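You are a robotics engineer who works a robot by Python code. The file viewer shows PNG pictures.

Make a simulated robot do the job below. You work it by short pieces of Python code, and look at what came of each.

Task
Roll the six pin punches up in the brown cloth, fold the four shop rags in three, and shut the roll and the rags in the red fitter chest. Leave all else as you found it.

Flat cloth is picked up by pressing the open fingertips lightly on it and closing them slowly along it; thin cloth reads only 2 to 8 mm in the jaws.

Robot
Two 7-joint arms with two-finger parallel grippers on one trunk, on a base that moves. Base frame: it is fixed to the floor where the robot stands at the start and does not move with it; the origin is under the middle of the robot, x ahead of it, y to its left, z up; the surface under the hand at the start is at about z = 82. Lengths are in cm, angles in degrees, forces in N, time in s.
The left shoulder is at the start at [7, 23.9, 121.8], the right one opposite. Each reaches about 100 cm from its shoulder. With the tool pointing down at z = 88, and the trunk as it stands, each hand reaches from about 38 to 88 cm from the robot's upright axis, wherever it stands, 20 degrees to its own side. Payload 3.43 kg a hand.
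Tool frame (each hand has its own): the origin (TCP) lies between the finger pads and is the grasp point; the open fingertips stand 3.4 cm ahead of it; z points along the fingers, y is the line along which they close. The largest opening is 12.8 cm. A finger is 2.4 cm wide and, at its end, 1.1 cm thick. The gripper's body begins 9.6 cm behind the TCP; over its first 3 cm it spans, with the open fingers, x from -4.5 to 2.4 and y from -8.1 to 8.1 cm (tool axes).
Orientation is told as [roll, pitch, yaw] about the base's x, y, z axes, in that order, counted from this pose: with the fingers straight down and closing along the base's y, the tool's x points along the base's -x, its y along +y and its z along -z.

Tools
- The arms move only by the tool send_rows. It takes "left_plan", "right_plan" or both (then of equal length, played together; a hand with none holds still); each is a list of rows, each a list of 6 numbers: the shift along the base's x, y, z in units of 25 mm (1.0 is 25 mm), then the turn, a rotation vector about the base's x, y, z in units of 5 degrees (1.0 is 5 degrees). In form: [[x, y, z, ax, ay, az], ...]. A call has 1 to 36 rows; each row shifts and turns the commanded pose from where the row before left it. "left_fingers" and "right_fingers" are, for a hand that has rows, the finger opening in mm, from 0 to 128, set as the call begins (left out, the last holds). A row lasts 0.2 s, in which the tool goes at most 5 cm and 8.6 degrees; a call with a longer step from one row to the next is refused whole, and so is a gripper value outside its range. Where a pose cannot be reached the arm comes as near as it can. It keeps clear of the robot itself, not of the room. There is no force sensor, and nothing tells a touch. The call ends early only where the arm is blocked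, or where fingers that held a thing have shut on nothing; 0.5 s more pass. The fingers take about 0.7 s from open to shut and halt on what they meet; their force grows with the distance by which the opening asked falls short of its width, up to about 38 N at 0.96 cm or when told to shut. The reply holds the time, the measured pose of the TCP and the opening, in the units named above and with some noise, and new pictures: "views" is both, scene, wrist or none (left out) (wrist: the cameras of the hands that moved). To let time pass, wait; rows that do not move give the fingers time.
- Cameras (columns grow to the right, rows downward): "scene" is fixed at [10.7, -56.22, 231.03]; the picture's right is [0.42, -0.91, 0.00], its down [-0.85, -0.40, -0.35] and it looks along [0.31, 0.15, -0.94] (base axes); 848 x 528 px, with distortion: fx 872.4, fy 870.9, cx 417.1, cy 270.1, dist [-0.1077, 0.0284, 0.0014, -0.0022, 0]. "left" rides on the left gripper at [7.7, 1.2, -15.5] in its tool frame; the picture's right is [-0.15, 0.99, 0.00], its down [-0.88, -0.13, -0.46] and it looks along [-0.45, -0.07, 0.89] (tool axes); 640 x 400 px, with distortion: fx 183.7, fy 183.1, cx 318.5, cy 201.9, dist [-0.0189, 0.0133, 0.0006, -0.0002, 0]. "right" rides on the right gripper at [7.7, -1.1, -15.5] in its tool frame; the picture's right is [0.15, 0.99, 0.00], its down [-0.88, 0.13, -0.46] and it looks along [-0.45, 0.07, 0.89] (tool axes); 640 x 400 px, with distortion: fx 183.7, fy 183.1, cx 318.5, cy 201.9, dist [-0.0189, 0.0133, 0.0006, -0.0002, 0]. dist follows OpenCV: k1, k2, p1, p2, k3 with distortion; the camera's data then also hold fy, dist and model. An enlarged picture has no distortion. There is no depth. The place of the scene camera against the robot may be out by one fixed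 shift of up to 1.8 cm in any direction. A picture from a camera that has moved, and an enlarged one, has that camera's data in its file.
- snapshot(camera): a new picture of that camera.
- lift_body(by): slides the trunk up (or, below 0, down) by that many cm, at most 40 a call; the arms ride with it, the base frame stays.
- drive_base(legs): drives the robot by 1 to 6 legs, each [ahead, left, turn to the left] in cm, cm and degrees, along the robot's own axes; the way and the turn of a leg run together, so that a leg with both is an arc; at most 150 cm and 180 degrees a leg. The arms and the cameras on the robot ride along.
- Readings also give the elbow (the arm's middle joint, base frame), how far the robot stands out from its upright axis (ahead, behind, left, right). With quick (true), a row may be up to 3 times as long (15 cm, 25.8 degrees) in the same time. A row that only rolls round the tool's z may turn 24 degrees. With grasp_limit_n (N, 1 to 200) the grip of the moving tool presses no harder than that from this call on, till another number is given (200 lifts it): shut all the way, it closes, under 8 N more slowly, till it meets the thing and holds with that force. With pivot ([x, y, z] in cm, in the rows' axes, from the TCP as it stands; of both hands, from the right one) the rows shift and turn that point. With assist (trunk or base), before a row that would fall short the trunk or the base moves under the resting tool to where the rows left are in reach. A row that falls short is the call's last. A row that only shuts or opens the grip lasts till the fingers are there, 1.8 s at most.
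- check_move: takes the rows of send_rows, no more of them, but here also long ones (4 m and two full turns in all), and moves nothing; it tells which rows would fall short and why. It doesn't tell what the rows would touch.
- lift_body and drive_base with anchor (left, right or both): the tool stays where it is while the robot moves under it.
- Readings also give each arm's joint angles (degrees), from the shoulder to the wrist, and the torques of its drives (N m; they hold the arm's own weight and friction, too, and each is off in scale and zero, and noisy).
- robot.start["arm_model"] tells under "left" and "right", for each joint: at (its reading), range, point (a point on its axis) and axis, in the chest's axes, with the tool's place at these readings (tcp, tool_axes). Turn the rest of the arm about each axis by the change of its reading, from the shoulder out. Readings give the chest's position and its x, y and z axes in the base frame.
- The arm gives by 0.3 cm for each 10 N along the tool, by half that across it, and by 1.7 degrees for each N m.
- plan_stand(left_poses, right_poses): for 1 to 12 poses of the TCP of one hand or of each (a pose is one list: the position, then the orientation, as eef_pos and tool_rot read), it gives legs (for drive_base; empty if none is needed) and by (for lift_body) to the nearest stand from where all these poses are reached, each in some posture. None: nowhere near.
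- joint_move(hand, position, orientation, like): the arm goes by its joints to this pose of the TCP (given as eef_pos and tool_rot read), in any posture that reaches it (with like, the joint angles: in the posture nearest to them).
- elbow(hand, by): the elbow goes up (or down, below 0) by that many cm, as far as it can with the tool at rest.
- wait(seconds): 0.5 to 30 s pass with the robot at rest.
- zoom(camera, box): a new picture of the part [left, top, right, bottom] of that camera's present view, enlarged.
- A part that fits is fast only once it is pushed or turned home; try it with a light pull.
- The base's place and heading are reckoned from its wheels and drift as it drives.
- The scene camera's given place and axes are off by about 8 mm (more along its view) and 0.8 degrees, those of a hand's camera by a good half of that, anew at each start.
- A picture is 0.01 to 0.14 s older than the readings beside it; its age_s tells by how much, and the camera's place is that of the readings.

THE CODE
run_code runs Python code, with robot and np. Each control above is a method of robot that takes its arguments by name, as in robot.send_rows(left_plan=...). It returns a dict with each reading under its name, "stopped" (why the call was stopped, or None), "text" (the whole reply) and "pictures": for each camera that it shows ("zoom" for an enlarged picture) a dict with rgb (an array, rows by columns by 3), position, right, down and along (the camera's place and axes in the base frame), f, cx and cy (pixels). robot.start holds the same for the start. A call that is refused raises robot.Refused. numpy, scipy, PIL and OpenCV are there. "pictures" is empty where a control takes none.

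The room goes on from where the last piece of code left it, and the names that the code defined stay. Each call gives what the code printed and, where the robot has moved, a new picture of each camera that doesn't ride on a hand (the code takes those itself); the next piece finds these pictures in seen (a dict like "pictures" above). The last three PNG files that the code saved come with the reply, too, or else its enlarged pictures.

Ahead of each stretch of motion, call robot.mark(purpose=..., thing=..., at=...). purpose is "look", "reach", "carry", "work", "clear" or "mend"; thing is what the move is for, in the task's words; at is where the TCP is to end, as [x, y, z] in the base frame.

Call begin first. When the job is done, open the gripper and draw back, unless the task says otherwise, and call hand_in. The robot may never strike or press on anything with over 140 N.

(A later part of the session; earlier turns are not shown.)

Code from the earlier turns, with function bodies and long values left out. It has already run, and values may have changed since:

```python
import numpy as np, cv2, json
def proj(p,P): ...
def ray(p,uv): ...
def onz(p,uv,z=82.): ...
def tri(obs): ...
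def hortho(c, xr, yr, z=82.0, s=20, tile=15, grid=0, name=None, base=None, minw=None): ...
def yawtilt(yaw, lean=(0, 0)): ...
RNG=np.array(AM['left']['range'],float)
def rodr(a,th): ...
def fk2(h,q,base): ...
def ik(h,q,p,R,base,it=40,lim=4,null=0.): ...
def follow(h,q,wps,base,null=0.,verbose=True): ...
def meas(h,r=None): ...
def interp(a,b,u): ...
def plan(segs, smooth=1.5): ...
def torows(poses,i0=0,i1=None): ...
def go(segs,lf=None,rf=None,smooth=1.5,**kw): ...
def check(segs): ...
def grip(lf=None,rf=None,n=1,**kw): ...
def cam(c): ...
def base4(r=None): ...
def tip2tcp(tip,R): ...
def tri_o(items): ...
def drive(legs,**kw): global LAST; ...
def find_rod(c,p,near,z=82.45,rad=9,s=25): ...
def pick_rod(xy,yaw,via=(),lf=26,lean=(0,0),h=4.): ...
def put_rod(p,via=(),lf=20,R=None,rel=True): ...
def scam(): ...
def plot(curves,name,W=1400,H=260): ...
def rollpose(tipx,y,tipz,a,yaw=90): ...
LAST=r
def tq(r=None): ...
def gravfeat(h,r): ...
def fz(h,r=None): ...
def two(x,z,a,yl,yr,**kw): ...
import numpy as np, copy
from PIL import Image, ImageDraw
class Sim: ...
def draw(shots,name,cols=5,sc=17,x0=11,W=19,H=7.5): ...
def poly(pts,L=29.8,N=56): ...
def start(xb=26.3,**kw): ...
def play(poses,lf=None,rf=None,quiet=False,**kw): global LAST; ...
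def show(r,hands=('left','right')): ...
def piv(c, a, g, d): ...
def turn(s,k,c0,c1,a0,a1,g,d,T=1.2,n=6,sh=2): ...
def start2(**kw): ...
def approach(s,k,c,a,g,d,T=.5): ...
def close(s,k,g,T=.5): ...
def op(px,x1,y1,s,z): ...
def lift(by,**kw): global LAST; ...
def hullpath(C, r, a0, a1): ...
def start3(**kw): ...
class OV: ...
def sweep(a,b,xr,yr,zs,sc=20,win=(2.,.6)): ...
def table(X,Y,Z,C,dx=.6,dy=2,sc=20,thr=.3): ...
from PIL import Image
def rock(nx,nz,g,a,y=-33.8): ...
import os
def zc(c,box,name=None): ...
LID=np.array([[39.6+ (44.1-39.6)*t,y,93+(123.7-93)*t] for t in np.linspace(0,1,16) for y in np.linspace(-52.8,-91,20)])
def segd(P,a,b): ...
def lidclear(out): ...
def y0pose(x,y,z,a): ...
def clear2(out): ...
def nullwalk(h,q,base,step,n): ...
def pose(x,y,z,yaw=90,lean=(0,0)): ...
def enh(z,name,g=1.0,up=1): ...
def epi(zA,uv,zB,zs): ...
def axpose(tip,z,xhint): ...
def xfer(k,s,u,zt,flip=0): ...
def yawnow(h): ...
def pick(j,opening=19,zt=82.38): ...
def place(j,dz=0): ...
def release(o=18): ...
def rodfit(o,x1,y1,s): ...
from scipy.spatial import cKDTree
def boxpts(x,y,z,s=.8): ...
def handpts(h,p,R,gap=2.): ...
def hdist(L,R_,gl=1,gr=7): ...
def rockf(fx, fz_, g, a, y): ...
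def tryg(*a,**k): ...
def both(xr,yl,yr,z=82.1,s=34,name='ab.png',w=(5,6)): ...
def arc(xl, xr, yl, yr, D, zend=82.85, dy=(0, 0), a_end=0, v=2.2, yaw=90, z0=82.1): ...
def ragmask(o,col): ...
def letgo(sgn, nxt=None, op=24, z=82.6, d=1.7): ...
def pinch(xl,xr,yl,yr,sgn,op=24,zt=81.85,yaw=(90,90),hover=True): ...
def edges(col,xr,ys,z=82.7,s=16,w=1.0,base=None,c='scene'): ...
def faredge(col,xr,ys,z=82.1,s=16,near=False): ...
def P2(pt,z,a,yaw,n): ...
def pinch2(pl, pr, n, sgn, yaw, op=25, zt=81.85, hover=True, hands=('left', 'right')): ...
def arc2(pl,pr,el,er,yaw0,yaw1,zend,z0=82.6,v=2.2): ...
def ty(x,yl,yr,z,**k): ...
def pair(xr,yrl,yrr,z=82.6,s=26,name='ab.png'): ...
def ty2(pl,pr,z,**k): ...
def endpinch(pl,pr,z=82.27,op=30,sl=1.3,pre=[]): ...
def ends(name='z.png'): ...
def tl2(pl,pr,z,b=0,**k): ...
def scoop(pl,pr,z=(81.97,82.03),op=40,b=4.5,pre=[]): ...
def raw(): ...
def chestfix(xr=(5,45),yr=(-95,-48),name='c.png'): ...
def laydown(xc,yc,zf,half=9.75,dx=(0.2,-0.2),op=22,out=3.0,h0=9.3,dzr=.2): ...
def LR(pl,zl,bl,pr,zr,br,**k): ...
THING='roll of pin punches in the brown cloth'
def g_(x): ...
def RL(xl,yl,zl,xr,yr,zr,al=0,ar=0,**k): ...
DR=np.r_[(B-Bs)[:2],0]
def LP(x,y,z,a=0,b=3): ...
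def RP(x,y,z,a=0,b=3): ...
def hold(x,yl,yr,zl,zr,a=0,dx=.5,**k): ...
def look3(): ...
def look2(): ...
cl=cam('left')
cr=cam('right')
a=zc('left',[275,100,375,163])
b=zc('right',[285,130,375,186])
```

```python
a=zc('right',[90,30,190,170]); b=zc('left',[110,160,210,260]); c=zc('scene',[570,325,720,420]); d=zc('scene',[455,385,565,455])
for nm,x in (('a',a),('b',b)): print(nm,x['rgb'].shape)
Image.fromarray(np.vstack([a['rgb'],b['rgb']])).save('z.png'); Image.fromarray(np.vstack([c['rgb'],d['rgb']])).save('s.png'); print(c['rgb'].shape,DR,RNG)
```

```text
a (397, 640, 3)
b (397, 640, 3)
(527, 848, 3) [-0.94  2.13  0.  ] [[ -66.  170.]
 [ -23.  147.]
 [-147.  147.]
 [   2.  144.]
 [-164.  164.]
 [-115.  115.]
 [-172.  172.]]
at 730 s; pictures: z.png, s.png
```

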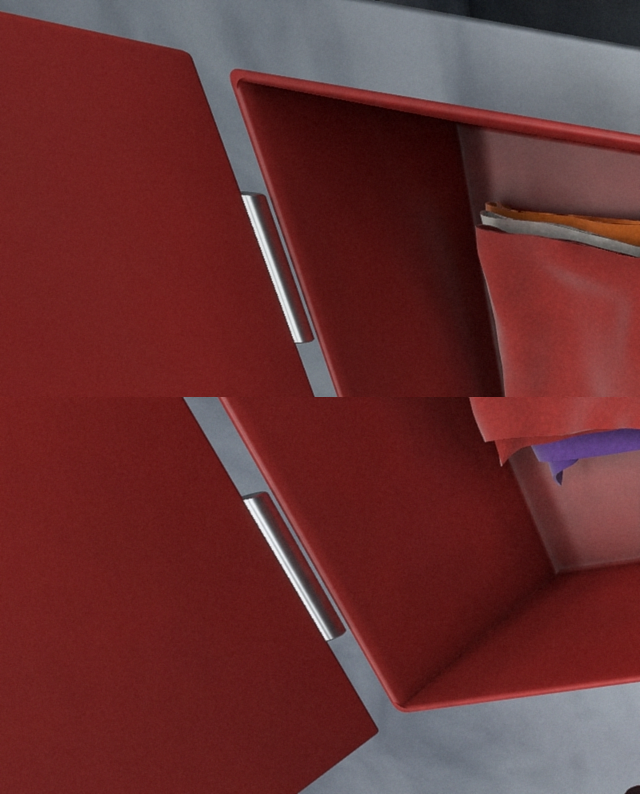

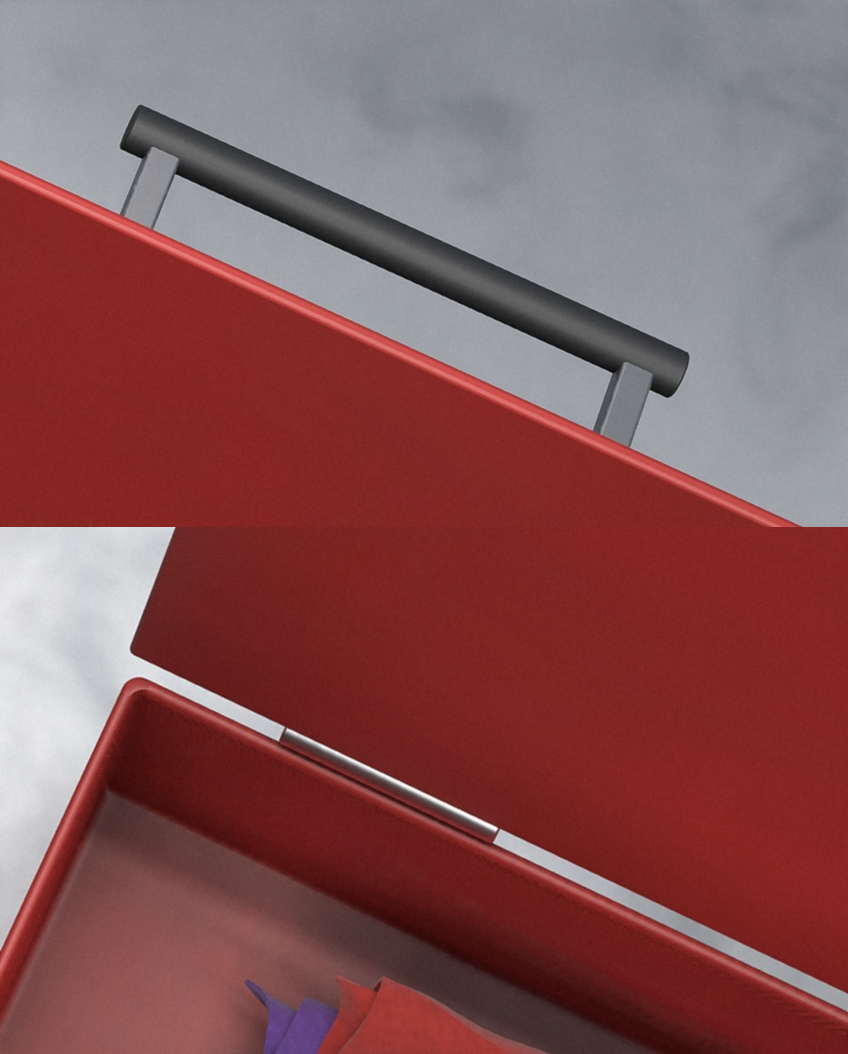

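```python
print('hinge L end',tri([(b,(336,636-397)),(d,(284,736-527))]))
print('hinge L other',tri([(b,(255,495-397)),(d,(496,835-527))]))
print('rim BL',tri([(b,(400,708-397)),(d,(133,682-527))]))
for z in (92.5,93,93.5): print(z,'R hinge',np.round(onz(a,(252,193),z),2),np.round(onz(a,(304,341),z),2),'rim BR',np.round(onz(a,(236,73),z),2))
sc=scam()
for z in (122,123,124): print(z,'lid top',np.round(onz(sc,(501,325),z),1),np.round(onz(sc,(778,452),z),1))
for z in (117,118,119,120,121): print(z,'bar',np.round(onz(c,(132,128),z),1),np.round(onz(c,(678,375),z),1))
print('bar dia',np.linalg.norm(onz(c,(412,226),119.5)-onz(c,(391,272),119.5)))
print(sc['position'])
```

```text
hinge L end (array([ 38.56, -54.4 ,  93.81]), [array([3.2, 2.2]), array([ 5.5, -0.1])])
hinge L other (array([ 38.55, -59.31,  93.86]), [array([2.9, 2.8]), array([5.1, 1. ])])
rim BL (array([ 38.38, -51.03,  93.17]), [array([4.2, 2.2]), array([ 7.2, -1.1])])
92.5 R hinge [[ 40.32 -84.93  92.5 ]] [[ 40.27 -79.63  92.5 ]] rim BR [[ 39.51 -88.48  92.5 ]]
93 R hinge [[ 39.84 -85.    93.  ]] [[ 39.8  -79.83  93.  ]] rim BR [[ 39.05 -88.47  93.  ]]
93.5 R hinge [[ 39.36 -85.08  93.5 ]] [[ 39.32 -80.03  93.5 ]] rim BR [[ 38.59 -88.46  93.5 ]]
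122 lid top [[ 43.6 -50.7 122. ]] [[ 43.5 -89.3 122. ]]
123 lid top [[ 43.3 -50.8 123. ]] [[ 43.2 -89.  123. ]]
124 lid top [[ 43.  -50.8 124. ]] [[ 42.9 -88.6 124. ]]
117 bar [[ 47.6 -63.2 117. ]] [[ 47.6 -77.5 117. ]]
118 bar [[ 47.2 -63.1 118. ]] [[ 47.3 -77.3 118. ]]
119 bar [[ 46.9 -63.  119. ]] [[ 46.9 -77.1 119. ]]
120 bar [[ 46.6 -62.9 120. ]] [[ 46.6 -76.9 120. ]]
121 bar [[ 46.2 -62.9 121. ]] [[ 46.3 -76.7 121. ]]
bar dia 1.2844975521180575
[  9.59 -54.52 230.54]
at 730 s; pictures: none, as the robot has not moved
```

```python
H=np.array([39.5,93.2]); BAR=np.array([46.7,119.5])
def barpose(phi,lean,y=-70.0,back=0.,deep=1.6,bar=None,yaw=90):
    # phi: degrees the lid has been turned toward shut; bar lies 'deep' cm behind the fingertips
    v=(BAR if bar is None else bar)-H; c,s=np.cos(np.radians(phi)),np.sin(np.radians(phi)); p=H+np.array([c*v[0]-s*v[1],s*v[0]+c*v[1]])
    R=yawtilt(yaw,(lean,0)); return np.array([p[0],y,p[1]])+R[:,2]*(deep-3.4-back),R
b0=base4()
for h in ('left','right'):
  for dz in (0,12):
    bb=(b0[0],b0[1],b0[2]+dz,b0[3]); q0=np.array(LAST[h+'_joint angles'])
    W=[pose(25,-70,112,90),pose(36,-70,128,90,(-3,0)),barpose(0,-6,back=7),barpose(0,-6)]+[barpose(p,-6+p*.25) for p in (20,40,60,80,97)]
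    print('==',h,dz); q,o=follow(h,q0,W,bb)
for h in ('left','right'):
    W=[pose(25,-70,112,90),pose(36,-70,128,90,(-3,0)),barpose(0,-6,back=7),barpose(0,-6)]+[barpose(p,-6+p*.25) for p in (20,40,60,80,97)]
    o='left' if h=='right' else 'right'; rest=pose(15,-28,100,90) if o=='left' else pose(8,-100,105,90)
    check([{h:w,o:rest} for w in W])
```

```text
== left 0
[ 25.  -70.  115.4] q [103.   1. -92. 102. -77.  86.   9.] err 0.0 0.0 elbow [ 27. -37. 141.] wrist [ 25. -70. 139.]
[ 36.18 -70.   131.4 ] q [112.  -4. -85.  68. -68. 102. -17.] err 0.0 0.0 elbow [ 25. -40. 148.] wrist [ 37. -70. 155.]
[ 47.62 -70.   128.25] q [108. -18. -90.  24. -74. 107. -47.] err 0.2 0.7 elbow [ 23. -51. 144.] wrist [ 50. -70. 152.]
[ 46.89 -70.   121.29] q [102. -13. -91.  38. -75. 101. -39.] err 0.0 0.0 elbow [ 25. -47. 140.] wrist [ 49. -70. 145.]
[ 37.3  -70.   122.18] q [105.  -2. -90.  75. -74.  94. -14.] err 0.0 0.0 elbow [ 26. -39. 143.] wrist [ 38. -70. 146.]
[ 27.98 -70.   119.77] q [107.   1. -90.  98. -77.  88.   5.] err 0.0 0.0 elbow [ 26. -37. 144.] wrist [ 26. -70. 143.]
[ 20.04 -70.   114.36] q [106.  -2. -94. 114. -85.  83.  24.] err 0.0 0.0 elbow [ 26. -39. 143.] wrist [ 16. -70. 138.]
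[ 14.41 -70.   106.6 ] q [ 103.   -9. -102.  124.  -98.   80.   42.] err 0.0 0.0 elbow [ 26. -44. 140.] wrist [  9. -70. 130.]
[ 11.95 -70.    98.85] q [  97.  -15. -112.  126. -110.   81.   53.] err 0.0 0.0 elbow [ 26. -48. 135.] wrist [  4. -70. 121.]
== left 12
[ 25.  -70.  115.4] q [  93.   -0. -100.  102.  -89.   80.   11.] err 0.0 0.0 elbow [ 28. -37. 145.] wrist [ 25. -70. 139.]
[ 36.18 -70.   131.4 ] q [103.  -1. -90.  77. -74.  93. -13.] err 0.0 0.0 elbow [ 27. -38. 153.] wrist [ 37. -70. 155.]
[ 47.62 -70.   128.25] q [ 98. -13. -93.  39. -76.  97. -39.] err 0.0 0.0 elbow [ 26. -47. 149.] wrist [ 50. -70. 152.]
[ 46.89 -70.   121.29] q [ 93. -11. -95.  45. -79.  92. -36.] err 0.0 0.0 elbow [ 27. -45. 146.] wrist [ 49. -70. 145.]
[ 37.3  -70.   122.18] q [ 97.  -1. -96.  79. -81.  86. -12.] err 0.0 0.0 elbow [ 28. -38. 148.] wrist [ 38. -70. 146.]
[ 27.98 -70.   119.77] q [ 98.   0. -98. 101. -88.  81.   9.] err 0.0 0.0 elbow [ 28. -37. 149.] wrist [ 26. -70. 143.]
[ 20.04 -70.   114.36] q [  96.   -4. -104.  114.  -99.   79.   28.] err 0.0 0.0 elbow [ 28. -40. 147.] wrist [ 16. -70. 138.]
[ 14.41 -70.   106.6 ] q [  89.  -10. -114.  120. -113.   80.   44.] err 0.0 0.0 elbow [ 27. -45. 142.] wrist [  9. -70. 130.]
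[ 11.95 -70.    98.85] q [  81.  -15. -124.  117. -125.   81.   52.] err 0.0 0.0 elbow [ 25. -48. 136.] wrist [  4. -70. 121.]
== right 0
[ 25.  -70.  115.4] q [  87.   34.  -73.  126.   97. -104.    4.] err 0.0 0.0 elbow [  24. -103.  131.] wrist [ 25. -70. 139.]
[ 36.18 -70.   131.4 ] q [ 106.   28.  -77.   93.  109. -110.  -18.] err 0.0 0.0 elbow [ 24. -99. 143.] wrist [ 37. -70. 155.]
[ 47.62 -70.   128.25] q [ 103.   19.  -81.   65.  101. -111.  -39.] err 0.0 0.0 elbow [ 27. -93. 142.] wrist [ 50. -70. 152.]
[ 46.89 -70.   121.29] q [  98.   22.  -82.   73.   99. -106.  -36.] err 0.0 0.0 elbow [ 27. -95. 138.] wrist [ 49. -70. 145.]
[ 37.3  -70.   122.18] q [  99.   30.  -80.  100.  101. -103.  -17.] err 0.0 0.0 elbow [  25. -101.  138.] wrist [ 38. -70. 146.]
[ 27.98 -70.   119.77] q [ 98.  35. -80. 122. 100. -99.  -0.] err 0.0 0.0 elbow [  23. -104.  138.] wrist [ 26. -70. 143.]
[ 20.04 -70.   114.36] q [  92.   32.  -80.  132.   98. -100.   12.] err 2.2 7.3 elbow [  25. -102.  134.] wrist [ 21. -68. 139.]
[ 14.41 -70.   106.6 ] q [  76.   24.  -78.  132.   89. -111.   19.] err 5.3 17.9 elbow [ 26. -97. 123.] wrist [ 19. -64. 130.]
[ 11.95 -70.    98.85] q [  69.   20.  -90.  132.   74. -111.   24.] err 6.2 20.8 elbow [ 25. -94. 117.] wrist [ 16. -61. 120.]
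== right 12
[ 25.  -70.  115.4] q [ 75.  35. -79. 127.  81. -99.   2.] err 0.0 0.0 elbow [  23. -104.  135.] wrist [ 25. -70. 139.]
[ 36.18 -70.   131.4 ] q [  90.   29.  -72.  102.   97. -108.  -15.] err 0.0 0.0 elbow [  25. -100.  145.] wrist [ 37. -70. 155.]
[ 47.62 -70.   128.25] q [  89.   21.  -75.   73.   90. -108.  -36.] err 0.0 0.0 elbow [ 27. -94. 144.] wrist [ 50. -70. 152.]
[ 46.89 -70.   121.29] q [  84.   23.  -77.   77.   87. -103.  -35.] err 0.0 0.0 elbow [ 27. -95. 140.] wrist [ 49. -70. 145.]
[ 37.3  -70.   122.18] q [  82.   31.  -76.  104.   87. -102.  -17.] err 0.0 0.0 elbow [  25. -101.  139.] wrist [ 38. -70. 146.]
[ 27.98 -70.   119.77] q [  79.   34.  -77.  125.   83. -101.   -0.] err 0.0 0.0 elbow [  23. -104.  137.] wrist [ 26. -70. 143.]
[ 20.04 -70.   114.36] q [  71.   32.  -80.  133.   76. -104.   10.] err 1.8 6.1 elbow [  23. -102.  132.] wrist [ 20. -69. 138.]
[ 14.41 -70.   106.6 ] q [  56.   27.  -82.  133.   60. -111.   12.] err 3.9 12.2 elbow [ 20. -99. 122.] wrist [ 16. -66. 129.]
[ 11.95 -70.    98.85] q [  43.   27.  -89.  133.   33. -111.   10.] err 3.8 9.0 elbow [ 14. -99. 115.] wrist [  9. -66. 119.]
right hand would fall short: row 1, 2, 3, 4, 5, 6, 7, 8, 9 (row 1: joint 4 at its end (1 is at the shoulder); short by 19.2 cm and 2.0 degrees; the last pose is in reach with the trunk moved by -15.0 cm; with assist the robot looks for a place from which the rows are in reach)
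right hand would fall short: row 8, 9 (row 8: joint 4 at its end (1 is at the shoulder); short by 6.8 cm and 3.0 degrees; the last pose is in reach with the trunk moved by -35.0 cm; with assist the robot looks for a place from which the rows are in reach)
at 730 s; pictures: scene
```

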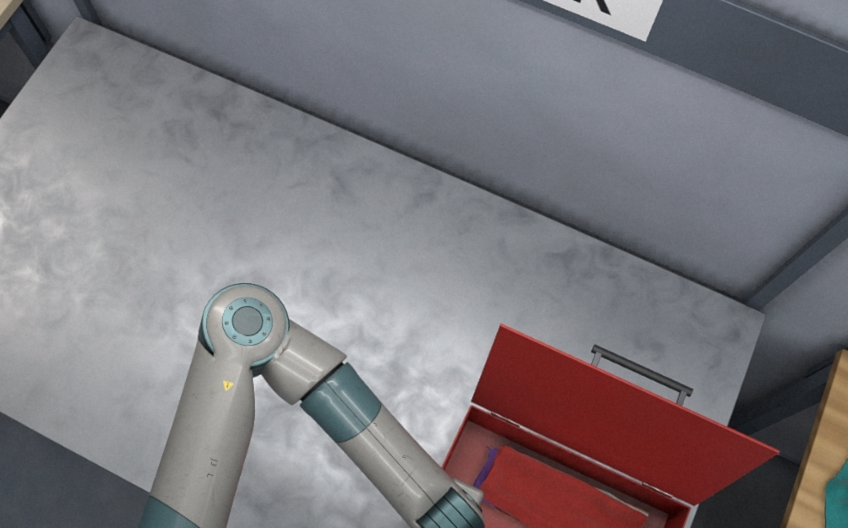

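```python
rest=pose(18,-33,100,90)
for y,l0,l1 in ((-68.5,-4,-4),(-68,-3,-6),(-70,-3,-3)):
    W=[pose(27,-73,112,90),pose(37,y,128.5,90,(0,0)),barpose(0,l0,y,back=7),barpose(0,l0,y)]+[barpose(p,l0+(l1-l0)*p/97,y) for p in (20,40,60,70,80,90,97,100)]
    print('==',y,l0,l1); check([{'right':w,'left':rest} for w in W])
q,o=follow('right',np.array(LAST['right_joint angles']),W,b0)
```

```text
== -68.5 -4 -4
every row is in reach
== -68 -3 -6
every row is in reach
== -70 -3 -3
every row is in reach
[ 27.  -73.  115.4] q [  87.   38.  -73.  124.   97. -104.   -2.] err 0.0 0.0 elbow [  22. -106.  131.] wrist [ 27. -73. 139.]
[ 37.  -70.  131.9] q [ 106.   28.  -76.   94.  107. -110.  -18.] err 0.0 0.0 elbow [ 24. -99. 143.] wrist [ 37. -70. 156.]
[ 47.16 -70.   128.29] q [ 103.   21.  -80.   70.   99. -110.  -36.] err 0.0 0.0 elbow [ 26. -94. 141.] wrist [ 48. -70. 152.]
[ 46.79 -70.   121.3 ] q [  97.   23.  -81.   76.   97. -104.  -34.] err 0.0 0.0 elbow [ 27. -96. 137.] wrist [ 48. -70. 145.]
[ 37.36 -70.   122.17] q [  98.   30.  -79.   98.  102. -105.  -18.] err 0.0 0.0 elbow [  25. -100.  137.] wrist [ 38. -70. 146.]
[ 28.2  -70.   119.77] q [  96.   34.  -78.  117.  105. -101.   -4.] err 0.0 0.0 elbow [  24. -103.  136.] wrist [ 29. -70. 144.]
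[ 20.42 -70.   114.38] q [ 92.  35. -80. 132. 102. -96.   9.] err 0.0 0.0 elbow [  24. -104.  134.] wrist [ 21. -70. 138.]
[ 17.34 -70.   110.76] q [ 89.  35. -83. 138.  97. -94.  15.] err 0.0 0.0 elbow [  24. -104.  131.] wrist [ 18. -70. 135.]
[ 14.94 -70.   106.66] q [ 83.  33. -85. 138.  94. -94.  16.] err 1.0 3.3 elbow [  24. -103.  128.] wrist [ 18. -69. 130.]
[ 13.29 -70.   102.2 ] q [ 76.  32. -87. 138.  87. -95.  16.] err 1.4 4.8 elbow [  23. -102.  123.] wrist [ 17. -69. 126.]
[ 12.61 -70.    98.94] q [ 71.  33. -88. 138.  81. -96.  16.] err 1.4 4.6 elbow [  22. -102.  119.] wrist [ 17. -69. 122.]
[ 12.44 -70.    97.52] q [ 68.  33. -87. 138.  78. -97.  15.] err 1.3 4.2 elbow [  22. -102.  117.] wrist [ 16. -69. 121.]
at 730 s; pictures: scene
```

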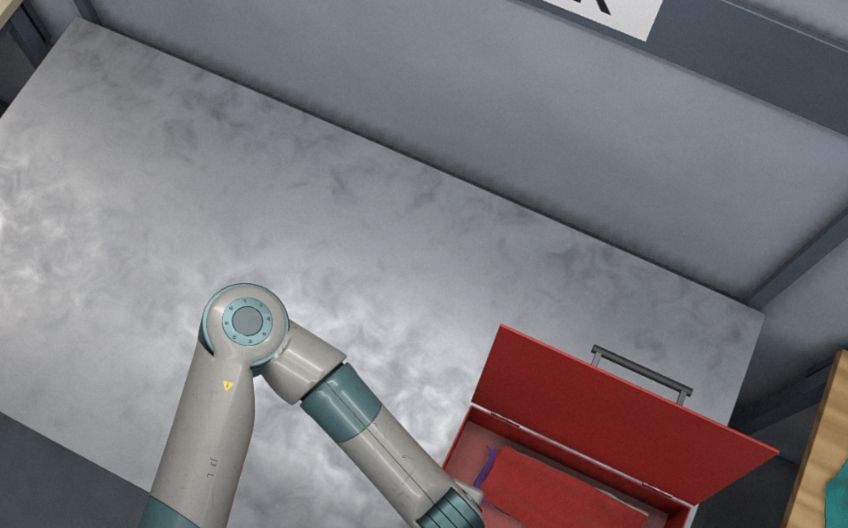

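```python
THING='lid of the red fitter chest'
robot.mark(purpose='reach',thing=THING,at=[47.1,-68.5,129.3])
segs=[dict(right=pose(26,-74,111,90),left=pose(20,-40,99,55),v=4.5),dict(right=pose(36.5,-69,127.5,90),left=pose(22,-32,97,0),v=4.5),dict(right=barpose(0,-4,-68.5,back=8),v=3.5)]
pp=plan(segs,1.5); T=cKDTree(LID+[-.6,1.9,0])
print('lid clearance',round(min(T.query(handpts('right',*a,3.2))[0].min() for a in pp['right']),1),round(min(T.query(handpts('left',*a,4.5))[0].min() for a in pp['left']),1),'hands',round(min(hdist(a,b,4.5,3.2) for a,b in zip(pp['left'],pp['right'])),1), 'left low',min(a[0][2]-3.4 for a in pp['left']))
play(pp,rf=32)
a=zc('right',[215,80,425,260],'z.png'); raw()
```

```text
lid clearance 2.6 15.2 hands 10.2 left low 95.31825403029163
left [ 22.08 -32.23 100.44] [0.1 0.  0. ] gap 4.46 dev [ 0.08 -0.23  0.04] 0.1 q [ 100   53 -117  133  -99   72 -102] Fz -0.1
right [ 47.43 -68.58 129.35] [ 4.  -0.2 90. ] gap 3.2 dev [ 0.05 -0.08  0.07] 0.2 q [ 109   19  -90   67  108 -104  -38] Fz 1.6
t 734.1 stopped None base [-21.57, -59.08, 1.3] chest z 131.53 {}
at 734 s; pictures: scene, z.png, raw.png
```

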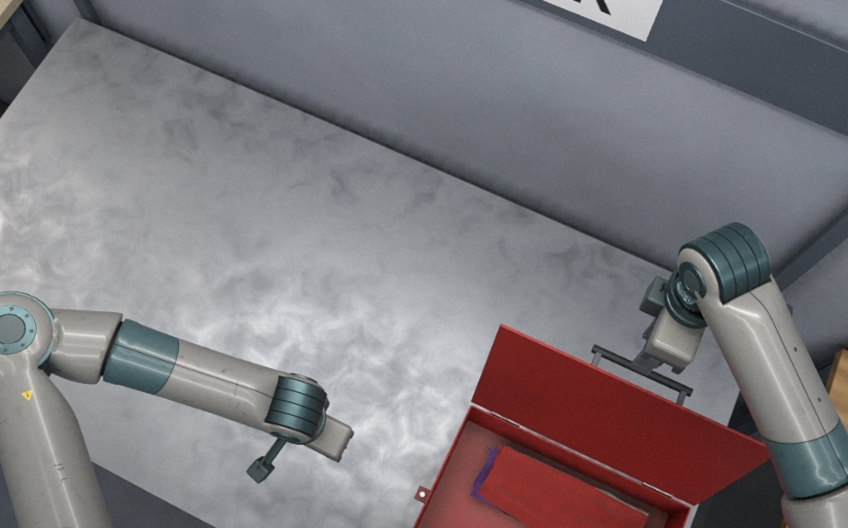

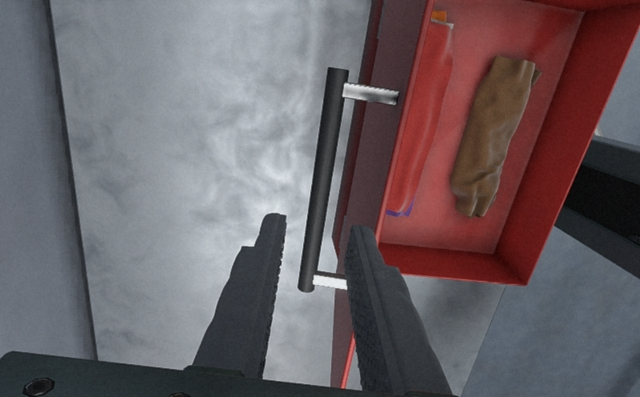

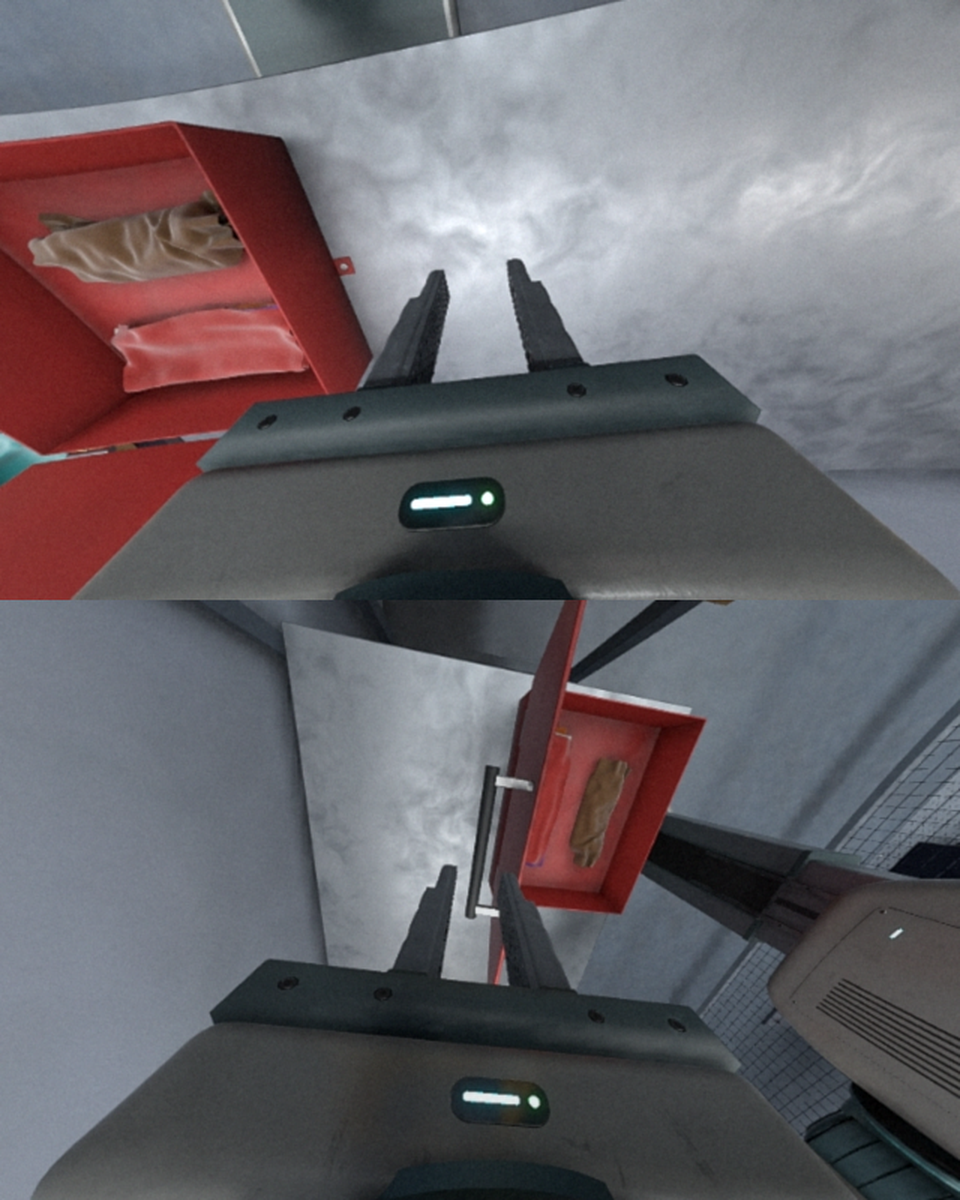

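```python
print('bar -y end',tri([(a,(338,69)),(c,(678,375))])); print('bar +y end',tri([(a,(306,287)),(c,(132,128))]))
for z in (119,120,121,122): print(z,np.round(onz(a,(338,69),z),2),np.round(onz(a,(306,287),z),2),'post foot',np.round(onz(a,(398,98),z),2),'lid edge',np.round(onz(a,(408,98),123.3),2))
l=zc('left',[0,115,180,228]); l2=zc('left',[100,115,190,185]); r2=zc('right',[345,80,450,190])
Image.fromarray(np.vstack([enh(x,None,up=1.3) for x in (l,l2)])).save('z.png'); enh(r2,'z2.png',up=1.5);
```

```text
bar -y end (array([ 46.65, -76.67, 120.04]), [array([ 2. , -3.3]), array([-5.9, -6.1])])
bar +y end (array([ 46.49, -62.81, 120.61]), [array([ 1.8, -1.1]), array([-0.9, -6. ])])
119 [[ 46.6  -76.49 119.  ]] [[ 46.39 -61.79 119.  ]] post foot [[ 42.71 -75.49 119.  ]] lid edge [[ 43.37 -75.73 123.3 ]]
120 [[ 46.73 -76.49 120.  ]] [[ 46.52 -62.36 120.  ]] post foot [[ 42.99 -75.53 120.  ]] lid edge [[ 43.37 -75.73 123.3 ]]
121 [[ 46.85 -76.49 121.  ]] [[ 46.65 -62.92 121.  ]] post foot [[ 43.26 -75.57 121.  ]] lid edge [[ 43.37 -75.73 123.3 ]]
122 [[ 46.97 -76.49 122.  ]] [[ 46.78 -63.49 122.  ]] post foot [[ 43.53 -75.61 122.  ]] lid edge [[ 43.37 -75.73 123.3 ]]
at 734 s; pictures: z.png, z2.png
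```

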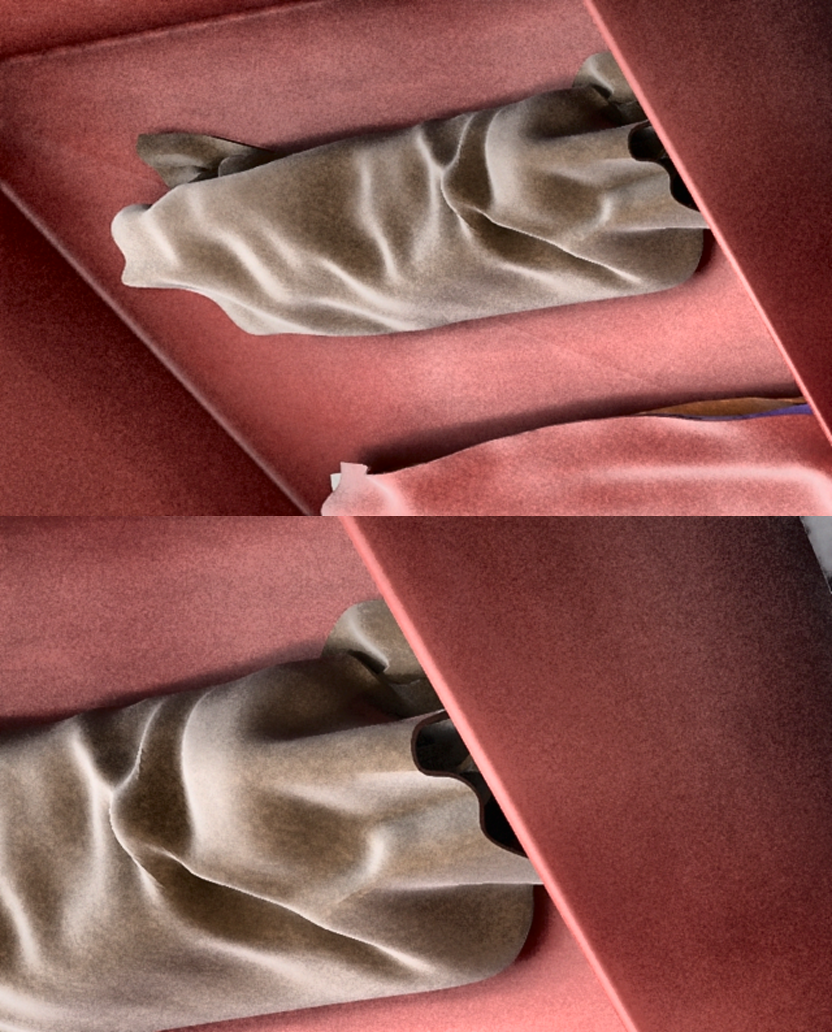

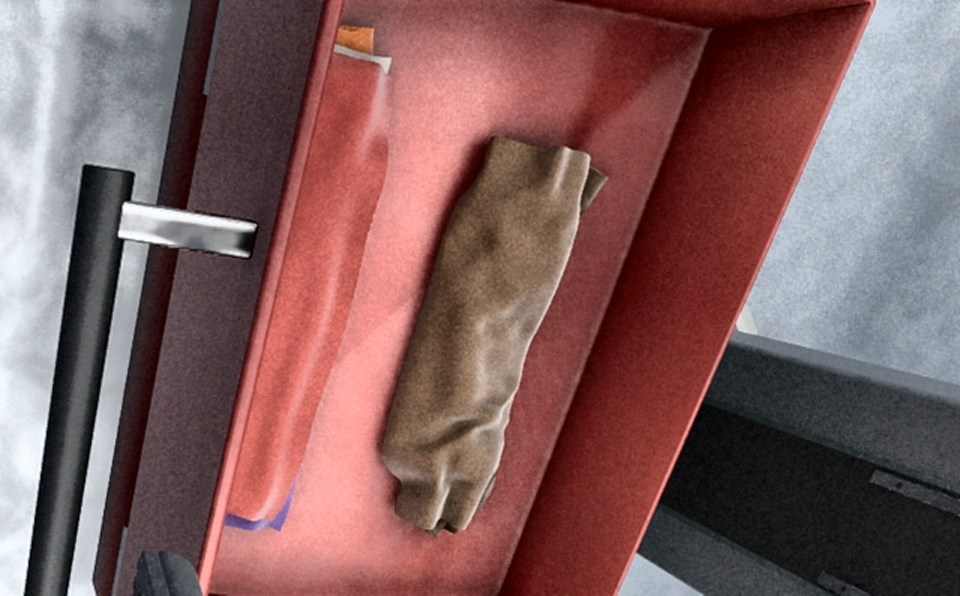

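```python
H=np.array([39.45,93.15]); BAR=np.array([46.62,120.3])
robot.mark(purpose='reach',thing=THING,at=[46.8,-68.5,122.1])
p,R=barpose(0,-6,-68.5,back=4); p2,R2=barpose(0,-6,-68.5)
go([dict(right=(p+[.1,0,0],R),v=2),dict(right=(p2+[.05,0,0],R2),v=1.3)],rf=24,smooth=.8,grasp_limit_n=20)
a=zc('right',[255,120,405,250])
r=grip(rf=0,grasp_limit_n=20)
b=zc('right',[255,120,405,250]); Image.fromarray(np.vstack([a['rgb'],b['rgb']])).save('z.png')
```

```text
right [ 46.91 -68.61 122.1 ] [ 6.2  0.  90. ] gap 2.41 dev [ 0.05 -0.11  0.01] 0.2 q [ 104   20  -92   72  107 -100  -36] Fz 1.6
t 735.8 stopped None base [-21.57, -59.08, 1.3] chest z 131.47 {}
right [ 46.85 -68.63 122.11] [ 6.2 -0.1 90.5] gap 1.19 dev [-0.01 -0.13  0.02] 0.5 q [ 104   20  -92   72  106 -100  -36] Fz 0.8
t 737.4 stopped None base [-21.56, -59.08, 1.3] chest z 131.47 {}
at 737 s; pictures: scene, z.png
```

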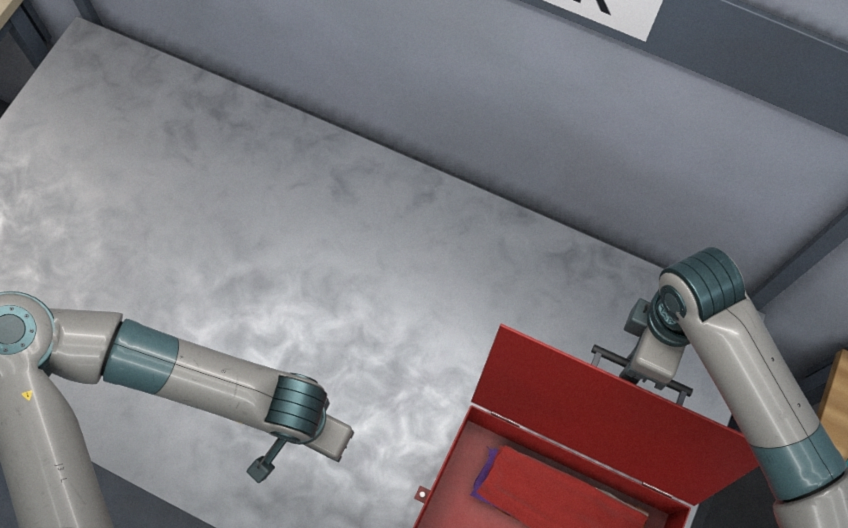

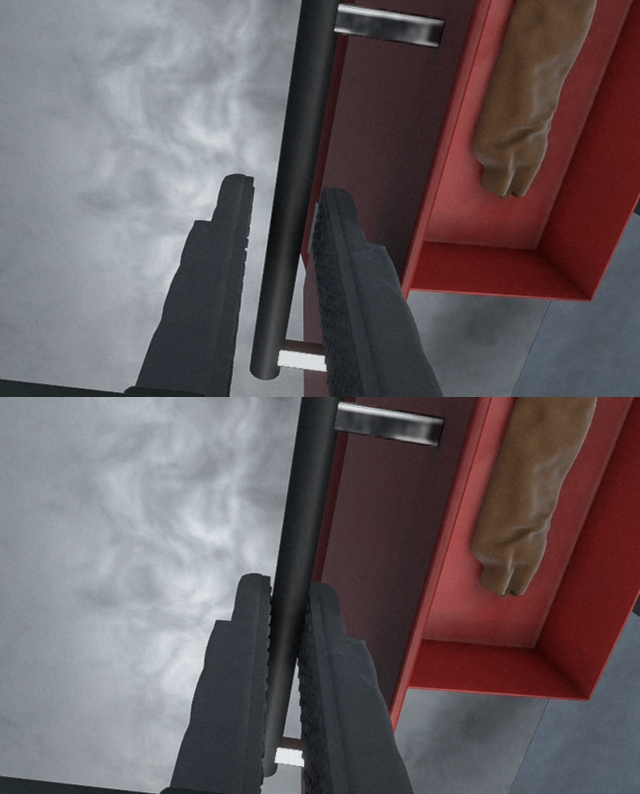

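```python
print(tri([(a,(265,372)),(c,(132,128))]))
robot.mark(purpose='work',thing=THING,at=[11.9,-68.5,98.7])
def arcsegs(p0,p1,step=4.,v=2.2): 
    n=max(1,int(round(abs(p1-p0)/step))); return [dict(right=barpose(p,-6+1.5*p/97,-68.5,yaw=90.4),v=v) for p in np.linspace(p0,p1,n+1)[1:]]
r=tryg(arcsegs(0,52),smooth=1.2)
print(r['right_joint torques'])
a=zc('right',[235,100,425,260],'z.png')
```

```text
(array([ 46.45, -62.79, 120.81]), [array([ 3.9, -2.3]), array([-0.5, -7. ])])
right [ 22.48 -68.91 117.31] [ 5.5  0.1 90.7] gap 1.19 dev [-0.15 -0.41  0.  ] 0.4 q [104  33 -91 125 109 -89   2] Fz -0.6
t 740.5 stopped None base [-21.57, -59.08, 1.3] chest z 131.53 {}
[22.46, -1.75, 8.86, -3.21, -0.09, 1.03, 0.09]
at 741 s; pictures: scene, z.png
```

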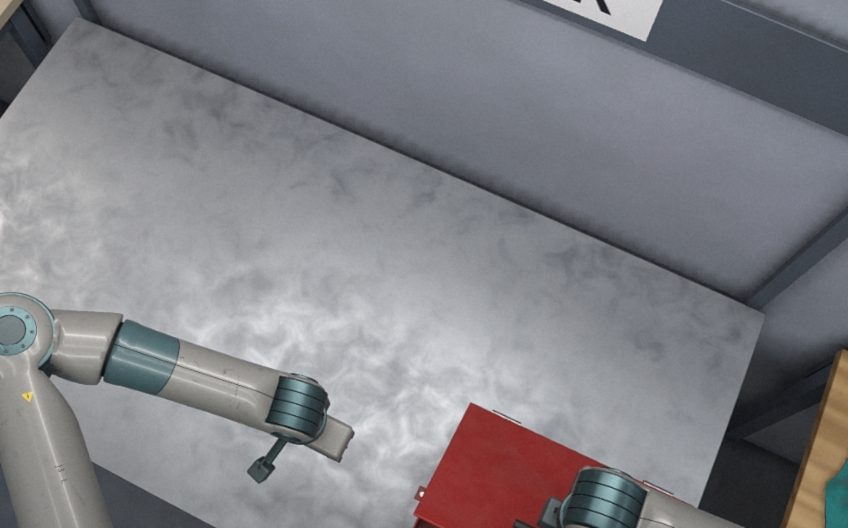

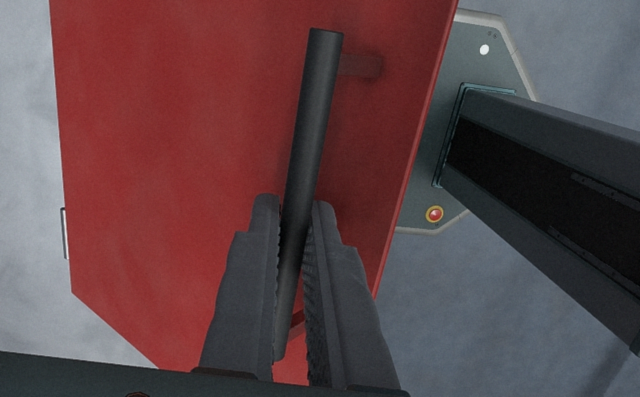

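```python
def arcsegs(p0,p1,step=4.,v=2.2): 
    n=max(1,int(round(abs(p1-p0)/step))); return [dict(right=barpose(p,-6+1.5*p/97,-68.75,yaw=90.5),v=v if p<84 else 1.2) for p in np.linspace(p0,p1,n+1)[1:]]
r=tryg(arcsegs(52,93),smooth=1.2)
print(r['right_joint torques'])
a=zc('right',[235,100,425,260]); b=zc('left',[70,50,290,290]); Image.fromarray(np.vstack([a['rgb'],b['rgb']])).save('z.png')
```

```text
right [ 11.84 -69.01 100.66] [ 4.7 -0.4 90.7] gap 1.19 dev [-0.27 -0.26 -0.02] 0.4 q [  88   30 -104  144   81  -80   25] Fz -0.7
t 743.6 stopped None base [-21.56, -59.08, 1.3] chest z 131.48 {}
[21.58, -0.89, 7.27, 0.54, -0.67, 0.05, -0.1]
at 744 s; pictures: scene, z.png
```

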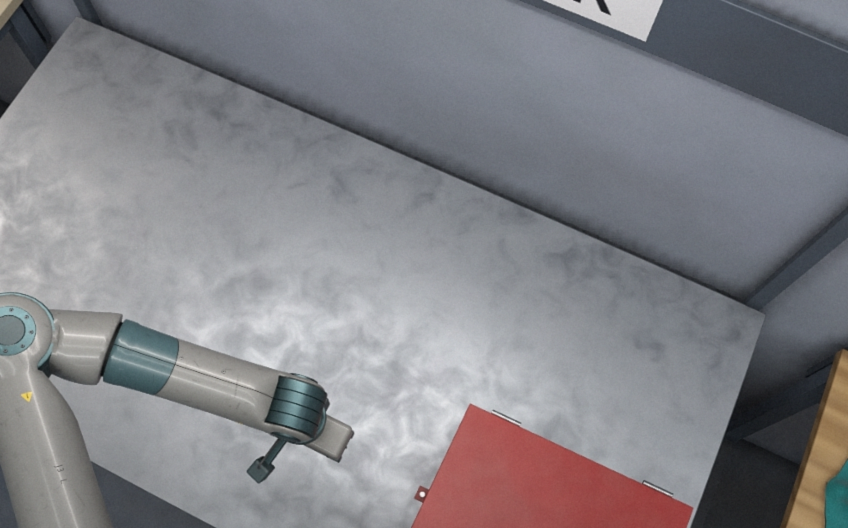

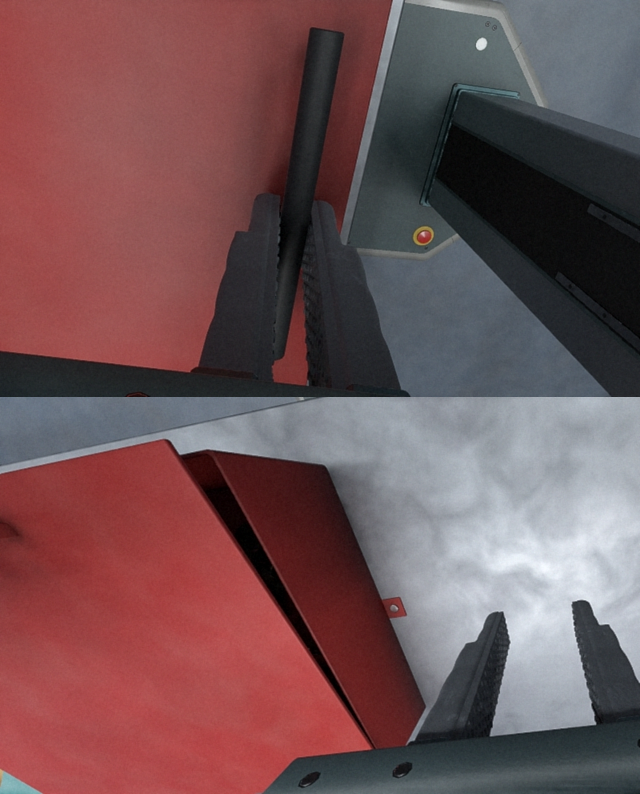

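```python
def ony(p,uv,y): v=ray(p,uv)[0]; return p['position']+v*(y-p['position'][1])/v[1]
A=ony(b,(173,447-397),-51.0); B_=ony(b,(216,453-397),-51.0); print(A,B_)
gap=A[2]-B_[2]; dphi=np.degrees(gap/30.4); print(gap,dphi)
p,R=barpose(93+dphi+.4,-4.5,-68.9,yaw=90.6); p=p+[-.2,0,0]
r=tryg([dict(right=(p,R),v=.7)],smooth=.8); print(r['right_joint torques'])
b=zc('left',[70,50,290,290]); b2=zc('left',[80,60,160,130]); Image.fromarray(np.vstack([b['rgb'],b2['rgb']])).save('z.png')
```

```text
[  9.19 -51.    95.79] [  9.22 -51.    93.31]
2.483155287932931 4.680076245860186
right [ 11.49 -69.01  98.65] [ 4.5 -0.4 90.7] gap 1.19 dev [-0.01 -0.11  0.42] 0.4 q [  86   30 -106  143   77  -80   25] Fz 12.4
t 745.0 stopped None base [-21.56, -59.07, 1.3] chest z 131.55 {}
[18.23, 0.12, 3.2, 1.69, 0.13, -0.47, 0.06]
at 745 s; pictures: scene, z.png
```

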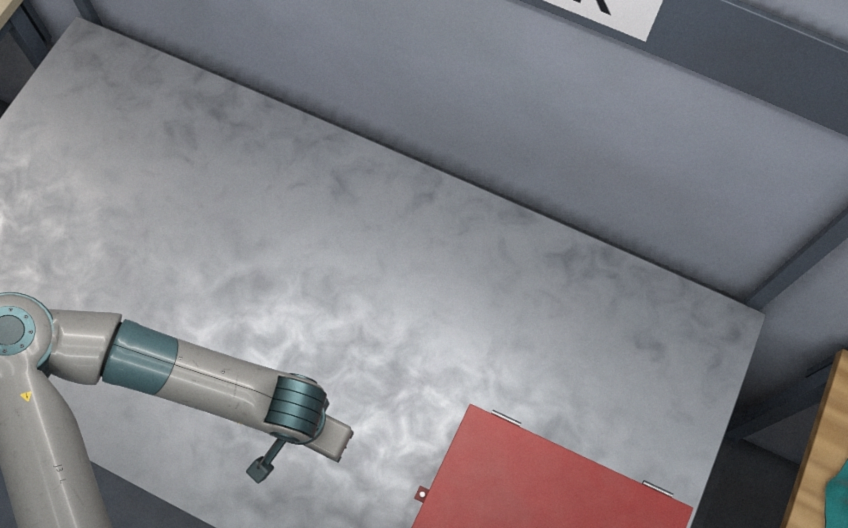

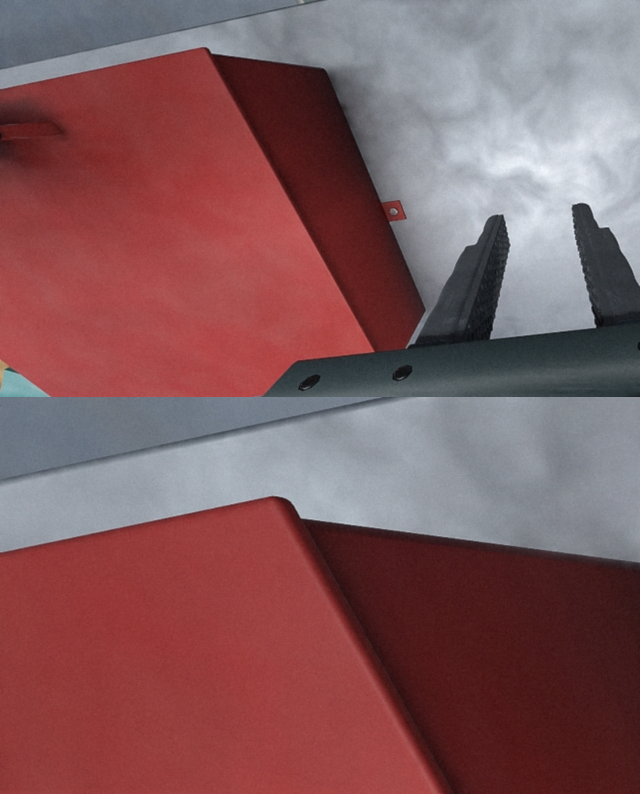

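```python
cl=cam('left')
# side elevation of the chest's left wall
xs=np.arange(7,41,1/28); zs=np.arange(96,80,-1/28); X,Z=np.meshgrid(xs,zs)
b=zc('left',[90,60,290,270])
for uv in ((329,70),(375,170),(424,312)): pass
w0=zc('left',[70,50,290,290]); W=[onz(w0,uv,81.95)[0] for uv in ((329,70),(424,312))]; print(np.round(W,2))
m=(W[1][1]-W[0][1])/(W[1][0]-W[0][0]); Y=W[0][1]+m*(X-W[0][0]); print('slope deg',np.degrees(m))
out=np.zeros(X.shape+(3,),np.uint8)
for box in ([90,55,230,142],[120,125,260,212],[150,190,290,277]):
    zp=zc('left',box); uv=proj(zp,np.c_[X.ravel(),Y.ravel(),Z.ravel()]).astype(np.float32); u=uv[:,0].reshape(X.shape); v=uv[:,1].reshape(X.shape)
    ok=(u>1)&(u<638)&(v>1)&(v<395); out[ok]=cv2.remap(zp['rgb'],u,v,cv2.INTER_LINEAR)[ok]
I=Image.fromarray(g_(out)); D=ImageDraw.Draw(I,'RGBA')
for z in (82,93,94): D.line([(0,(96-z)*28),(I.width,(96-z)*28)],fill=(255,255,0,110)); D.text((2,(96-z)*28),str(z))
I.save('z.png')
```

```text
[[  9.21 -50.89  81.95]
 [ 38.86 -51.26  81.95]]
slope deg -0.7048130930485332
at 745 s; pictures: z.png
```

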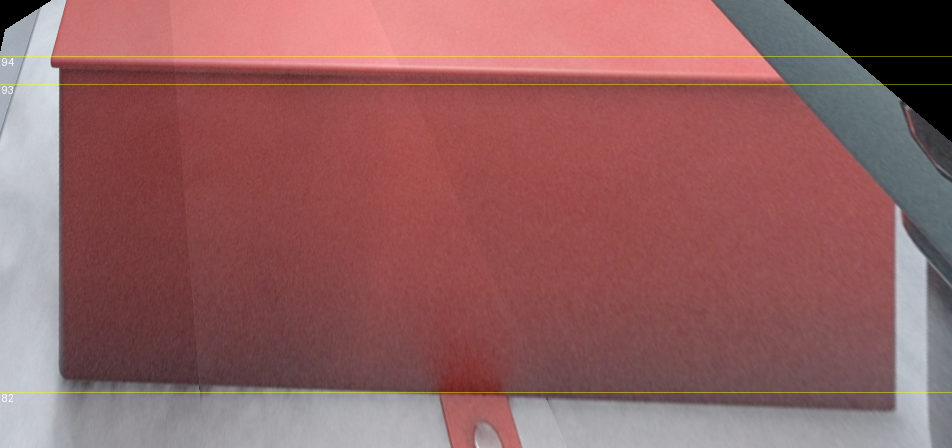

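```python
robot.mark(purpose='clear',thing=THING,at=[20,-72,115])
p,R=barpose(97.2,-4.5,-68.9,yaw=90.6); p=p+[-.2,0,0]
go([dict(right=(p,R),n=3),dict(right=(p+[.6,0,6],R),v=2),dict(right=pose(20,-72,111,90),v=4)],rf=50,smooth=1,grasp_limit_n=200)
raw(); zc('left',[60,50,290,290],'z.png');
```

```text
right [ 19.97 -72.19 114.46] [-0.2 -0.1 90.3] gap 4.99 dev [-0.03 -0.19  0.06] 0.4 q [105  38 -94 136 101 -85   8] Fz 3.5
t 748.4 stopped None base [-21.57, -59.08, 1.3] chest z 131.46 {}
at 748 s; pictures: scene, raw.png, z.png
```

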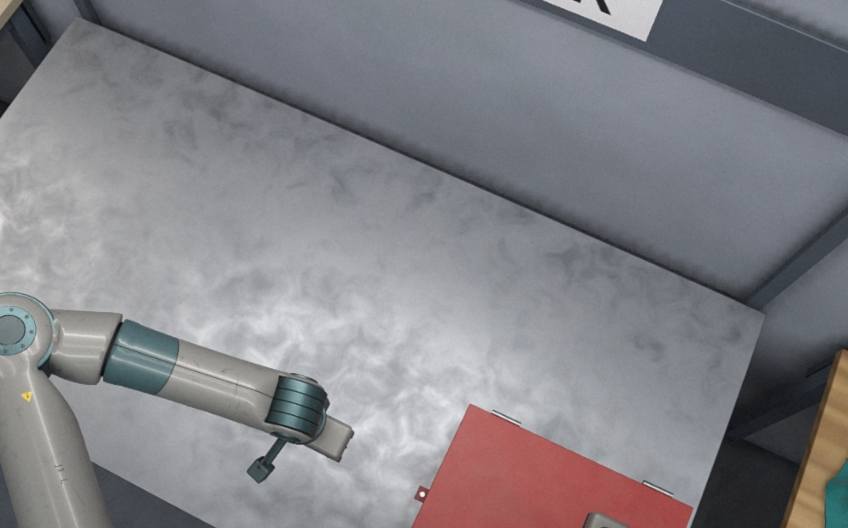

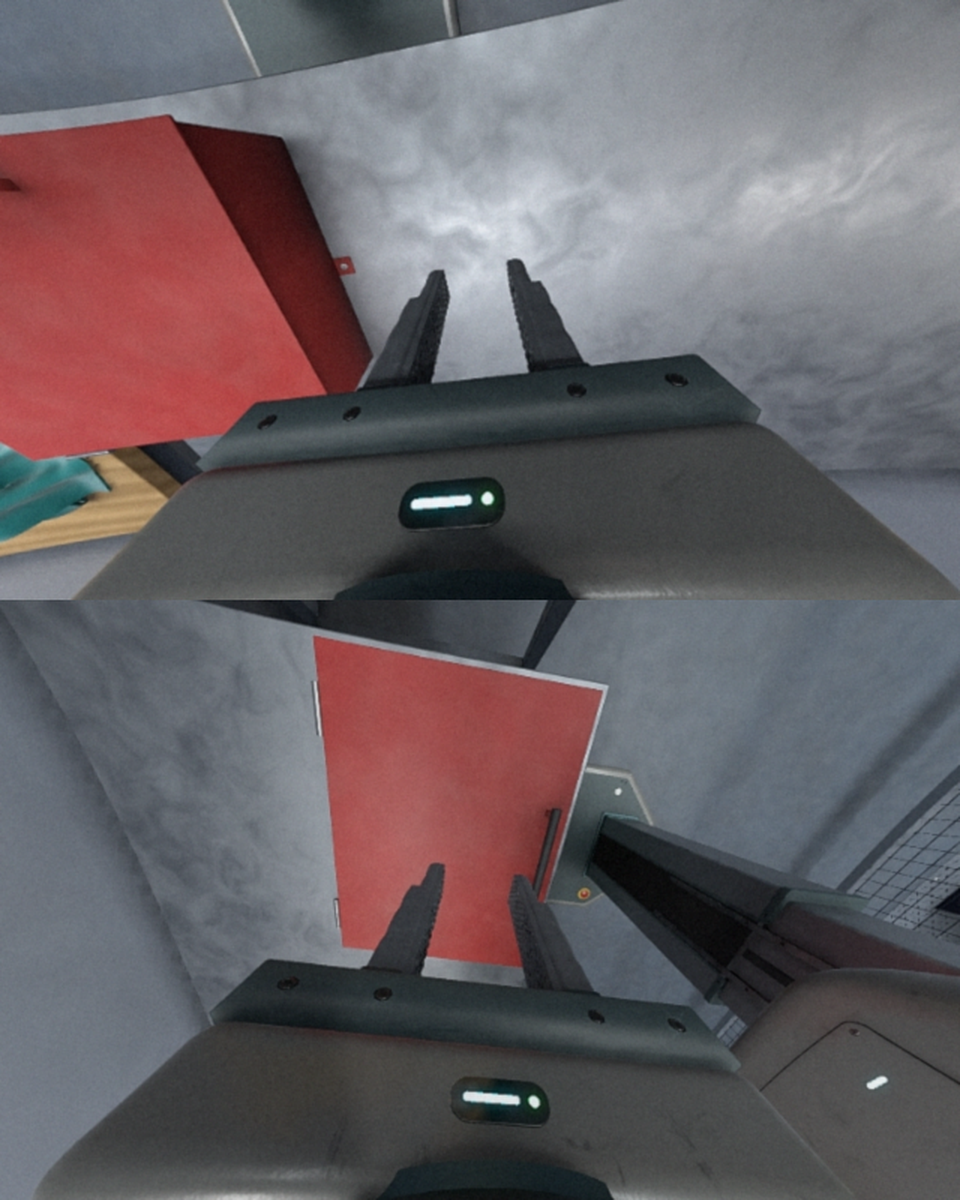

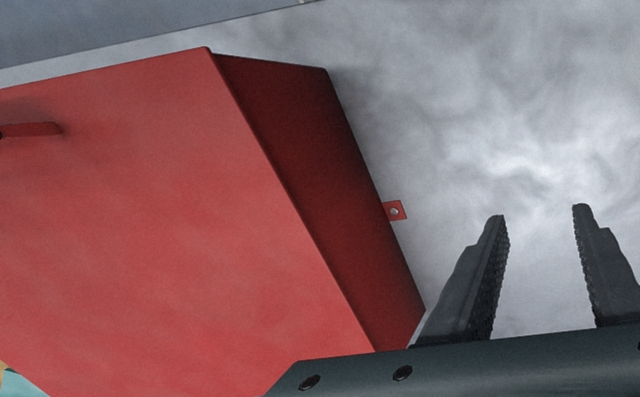

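```python
Image.fromarray(np.vstack([robot.start['pictures']['scene']['rgb'],cam('scene')['rgb']])).save('z.png')
```

```text
at 748 s; pictures: z.png
```

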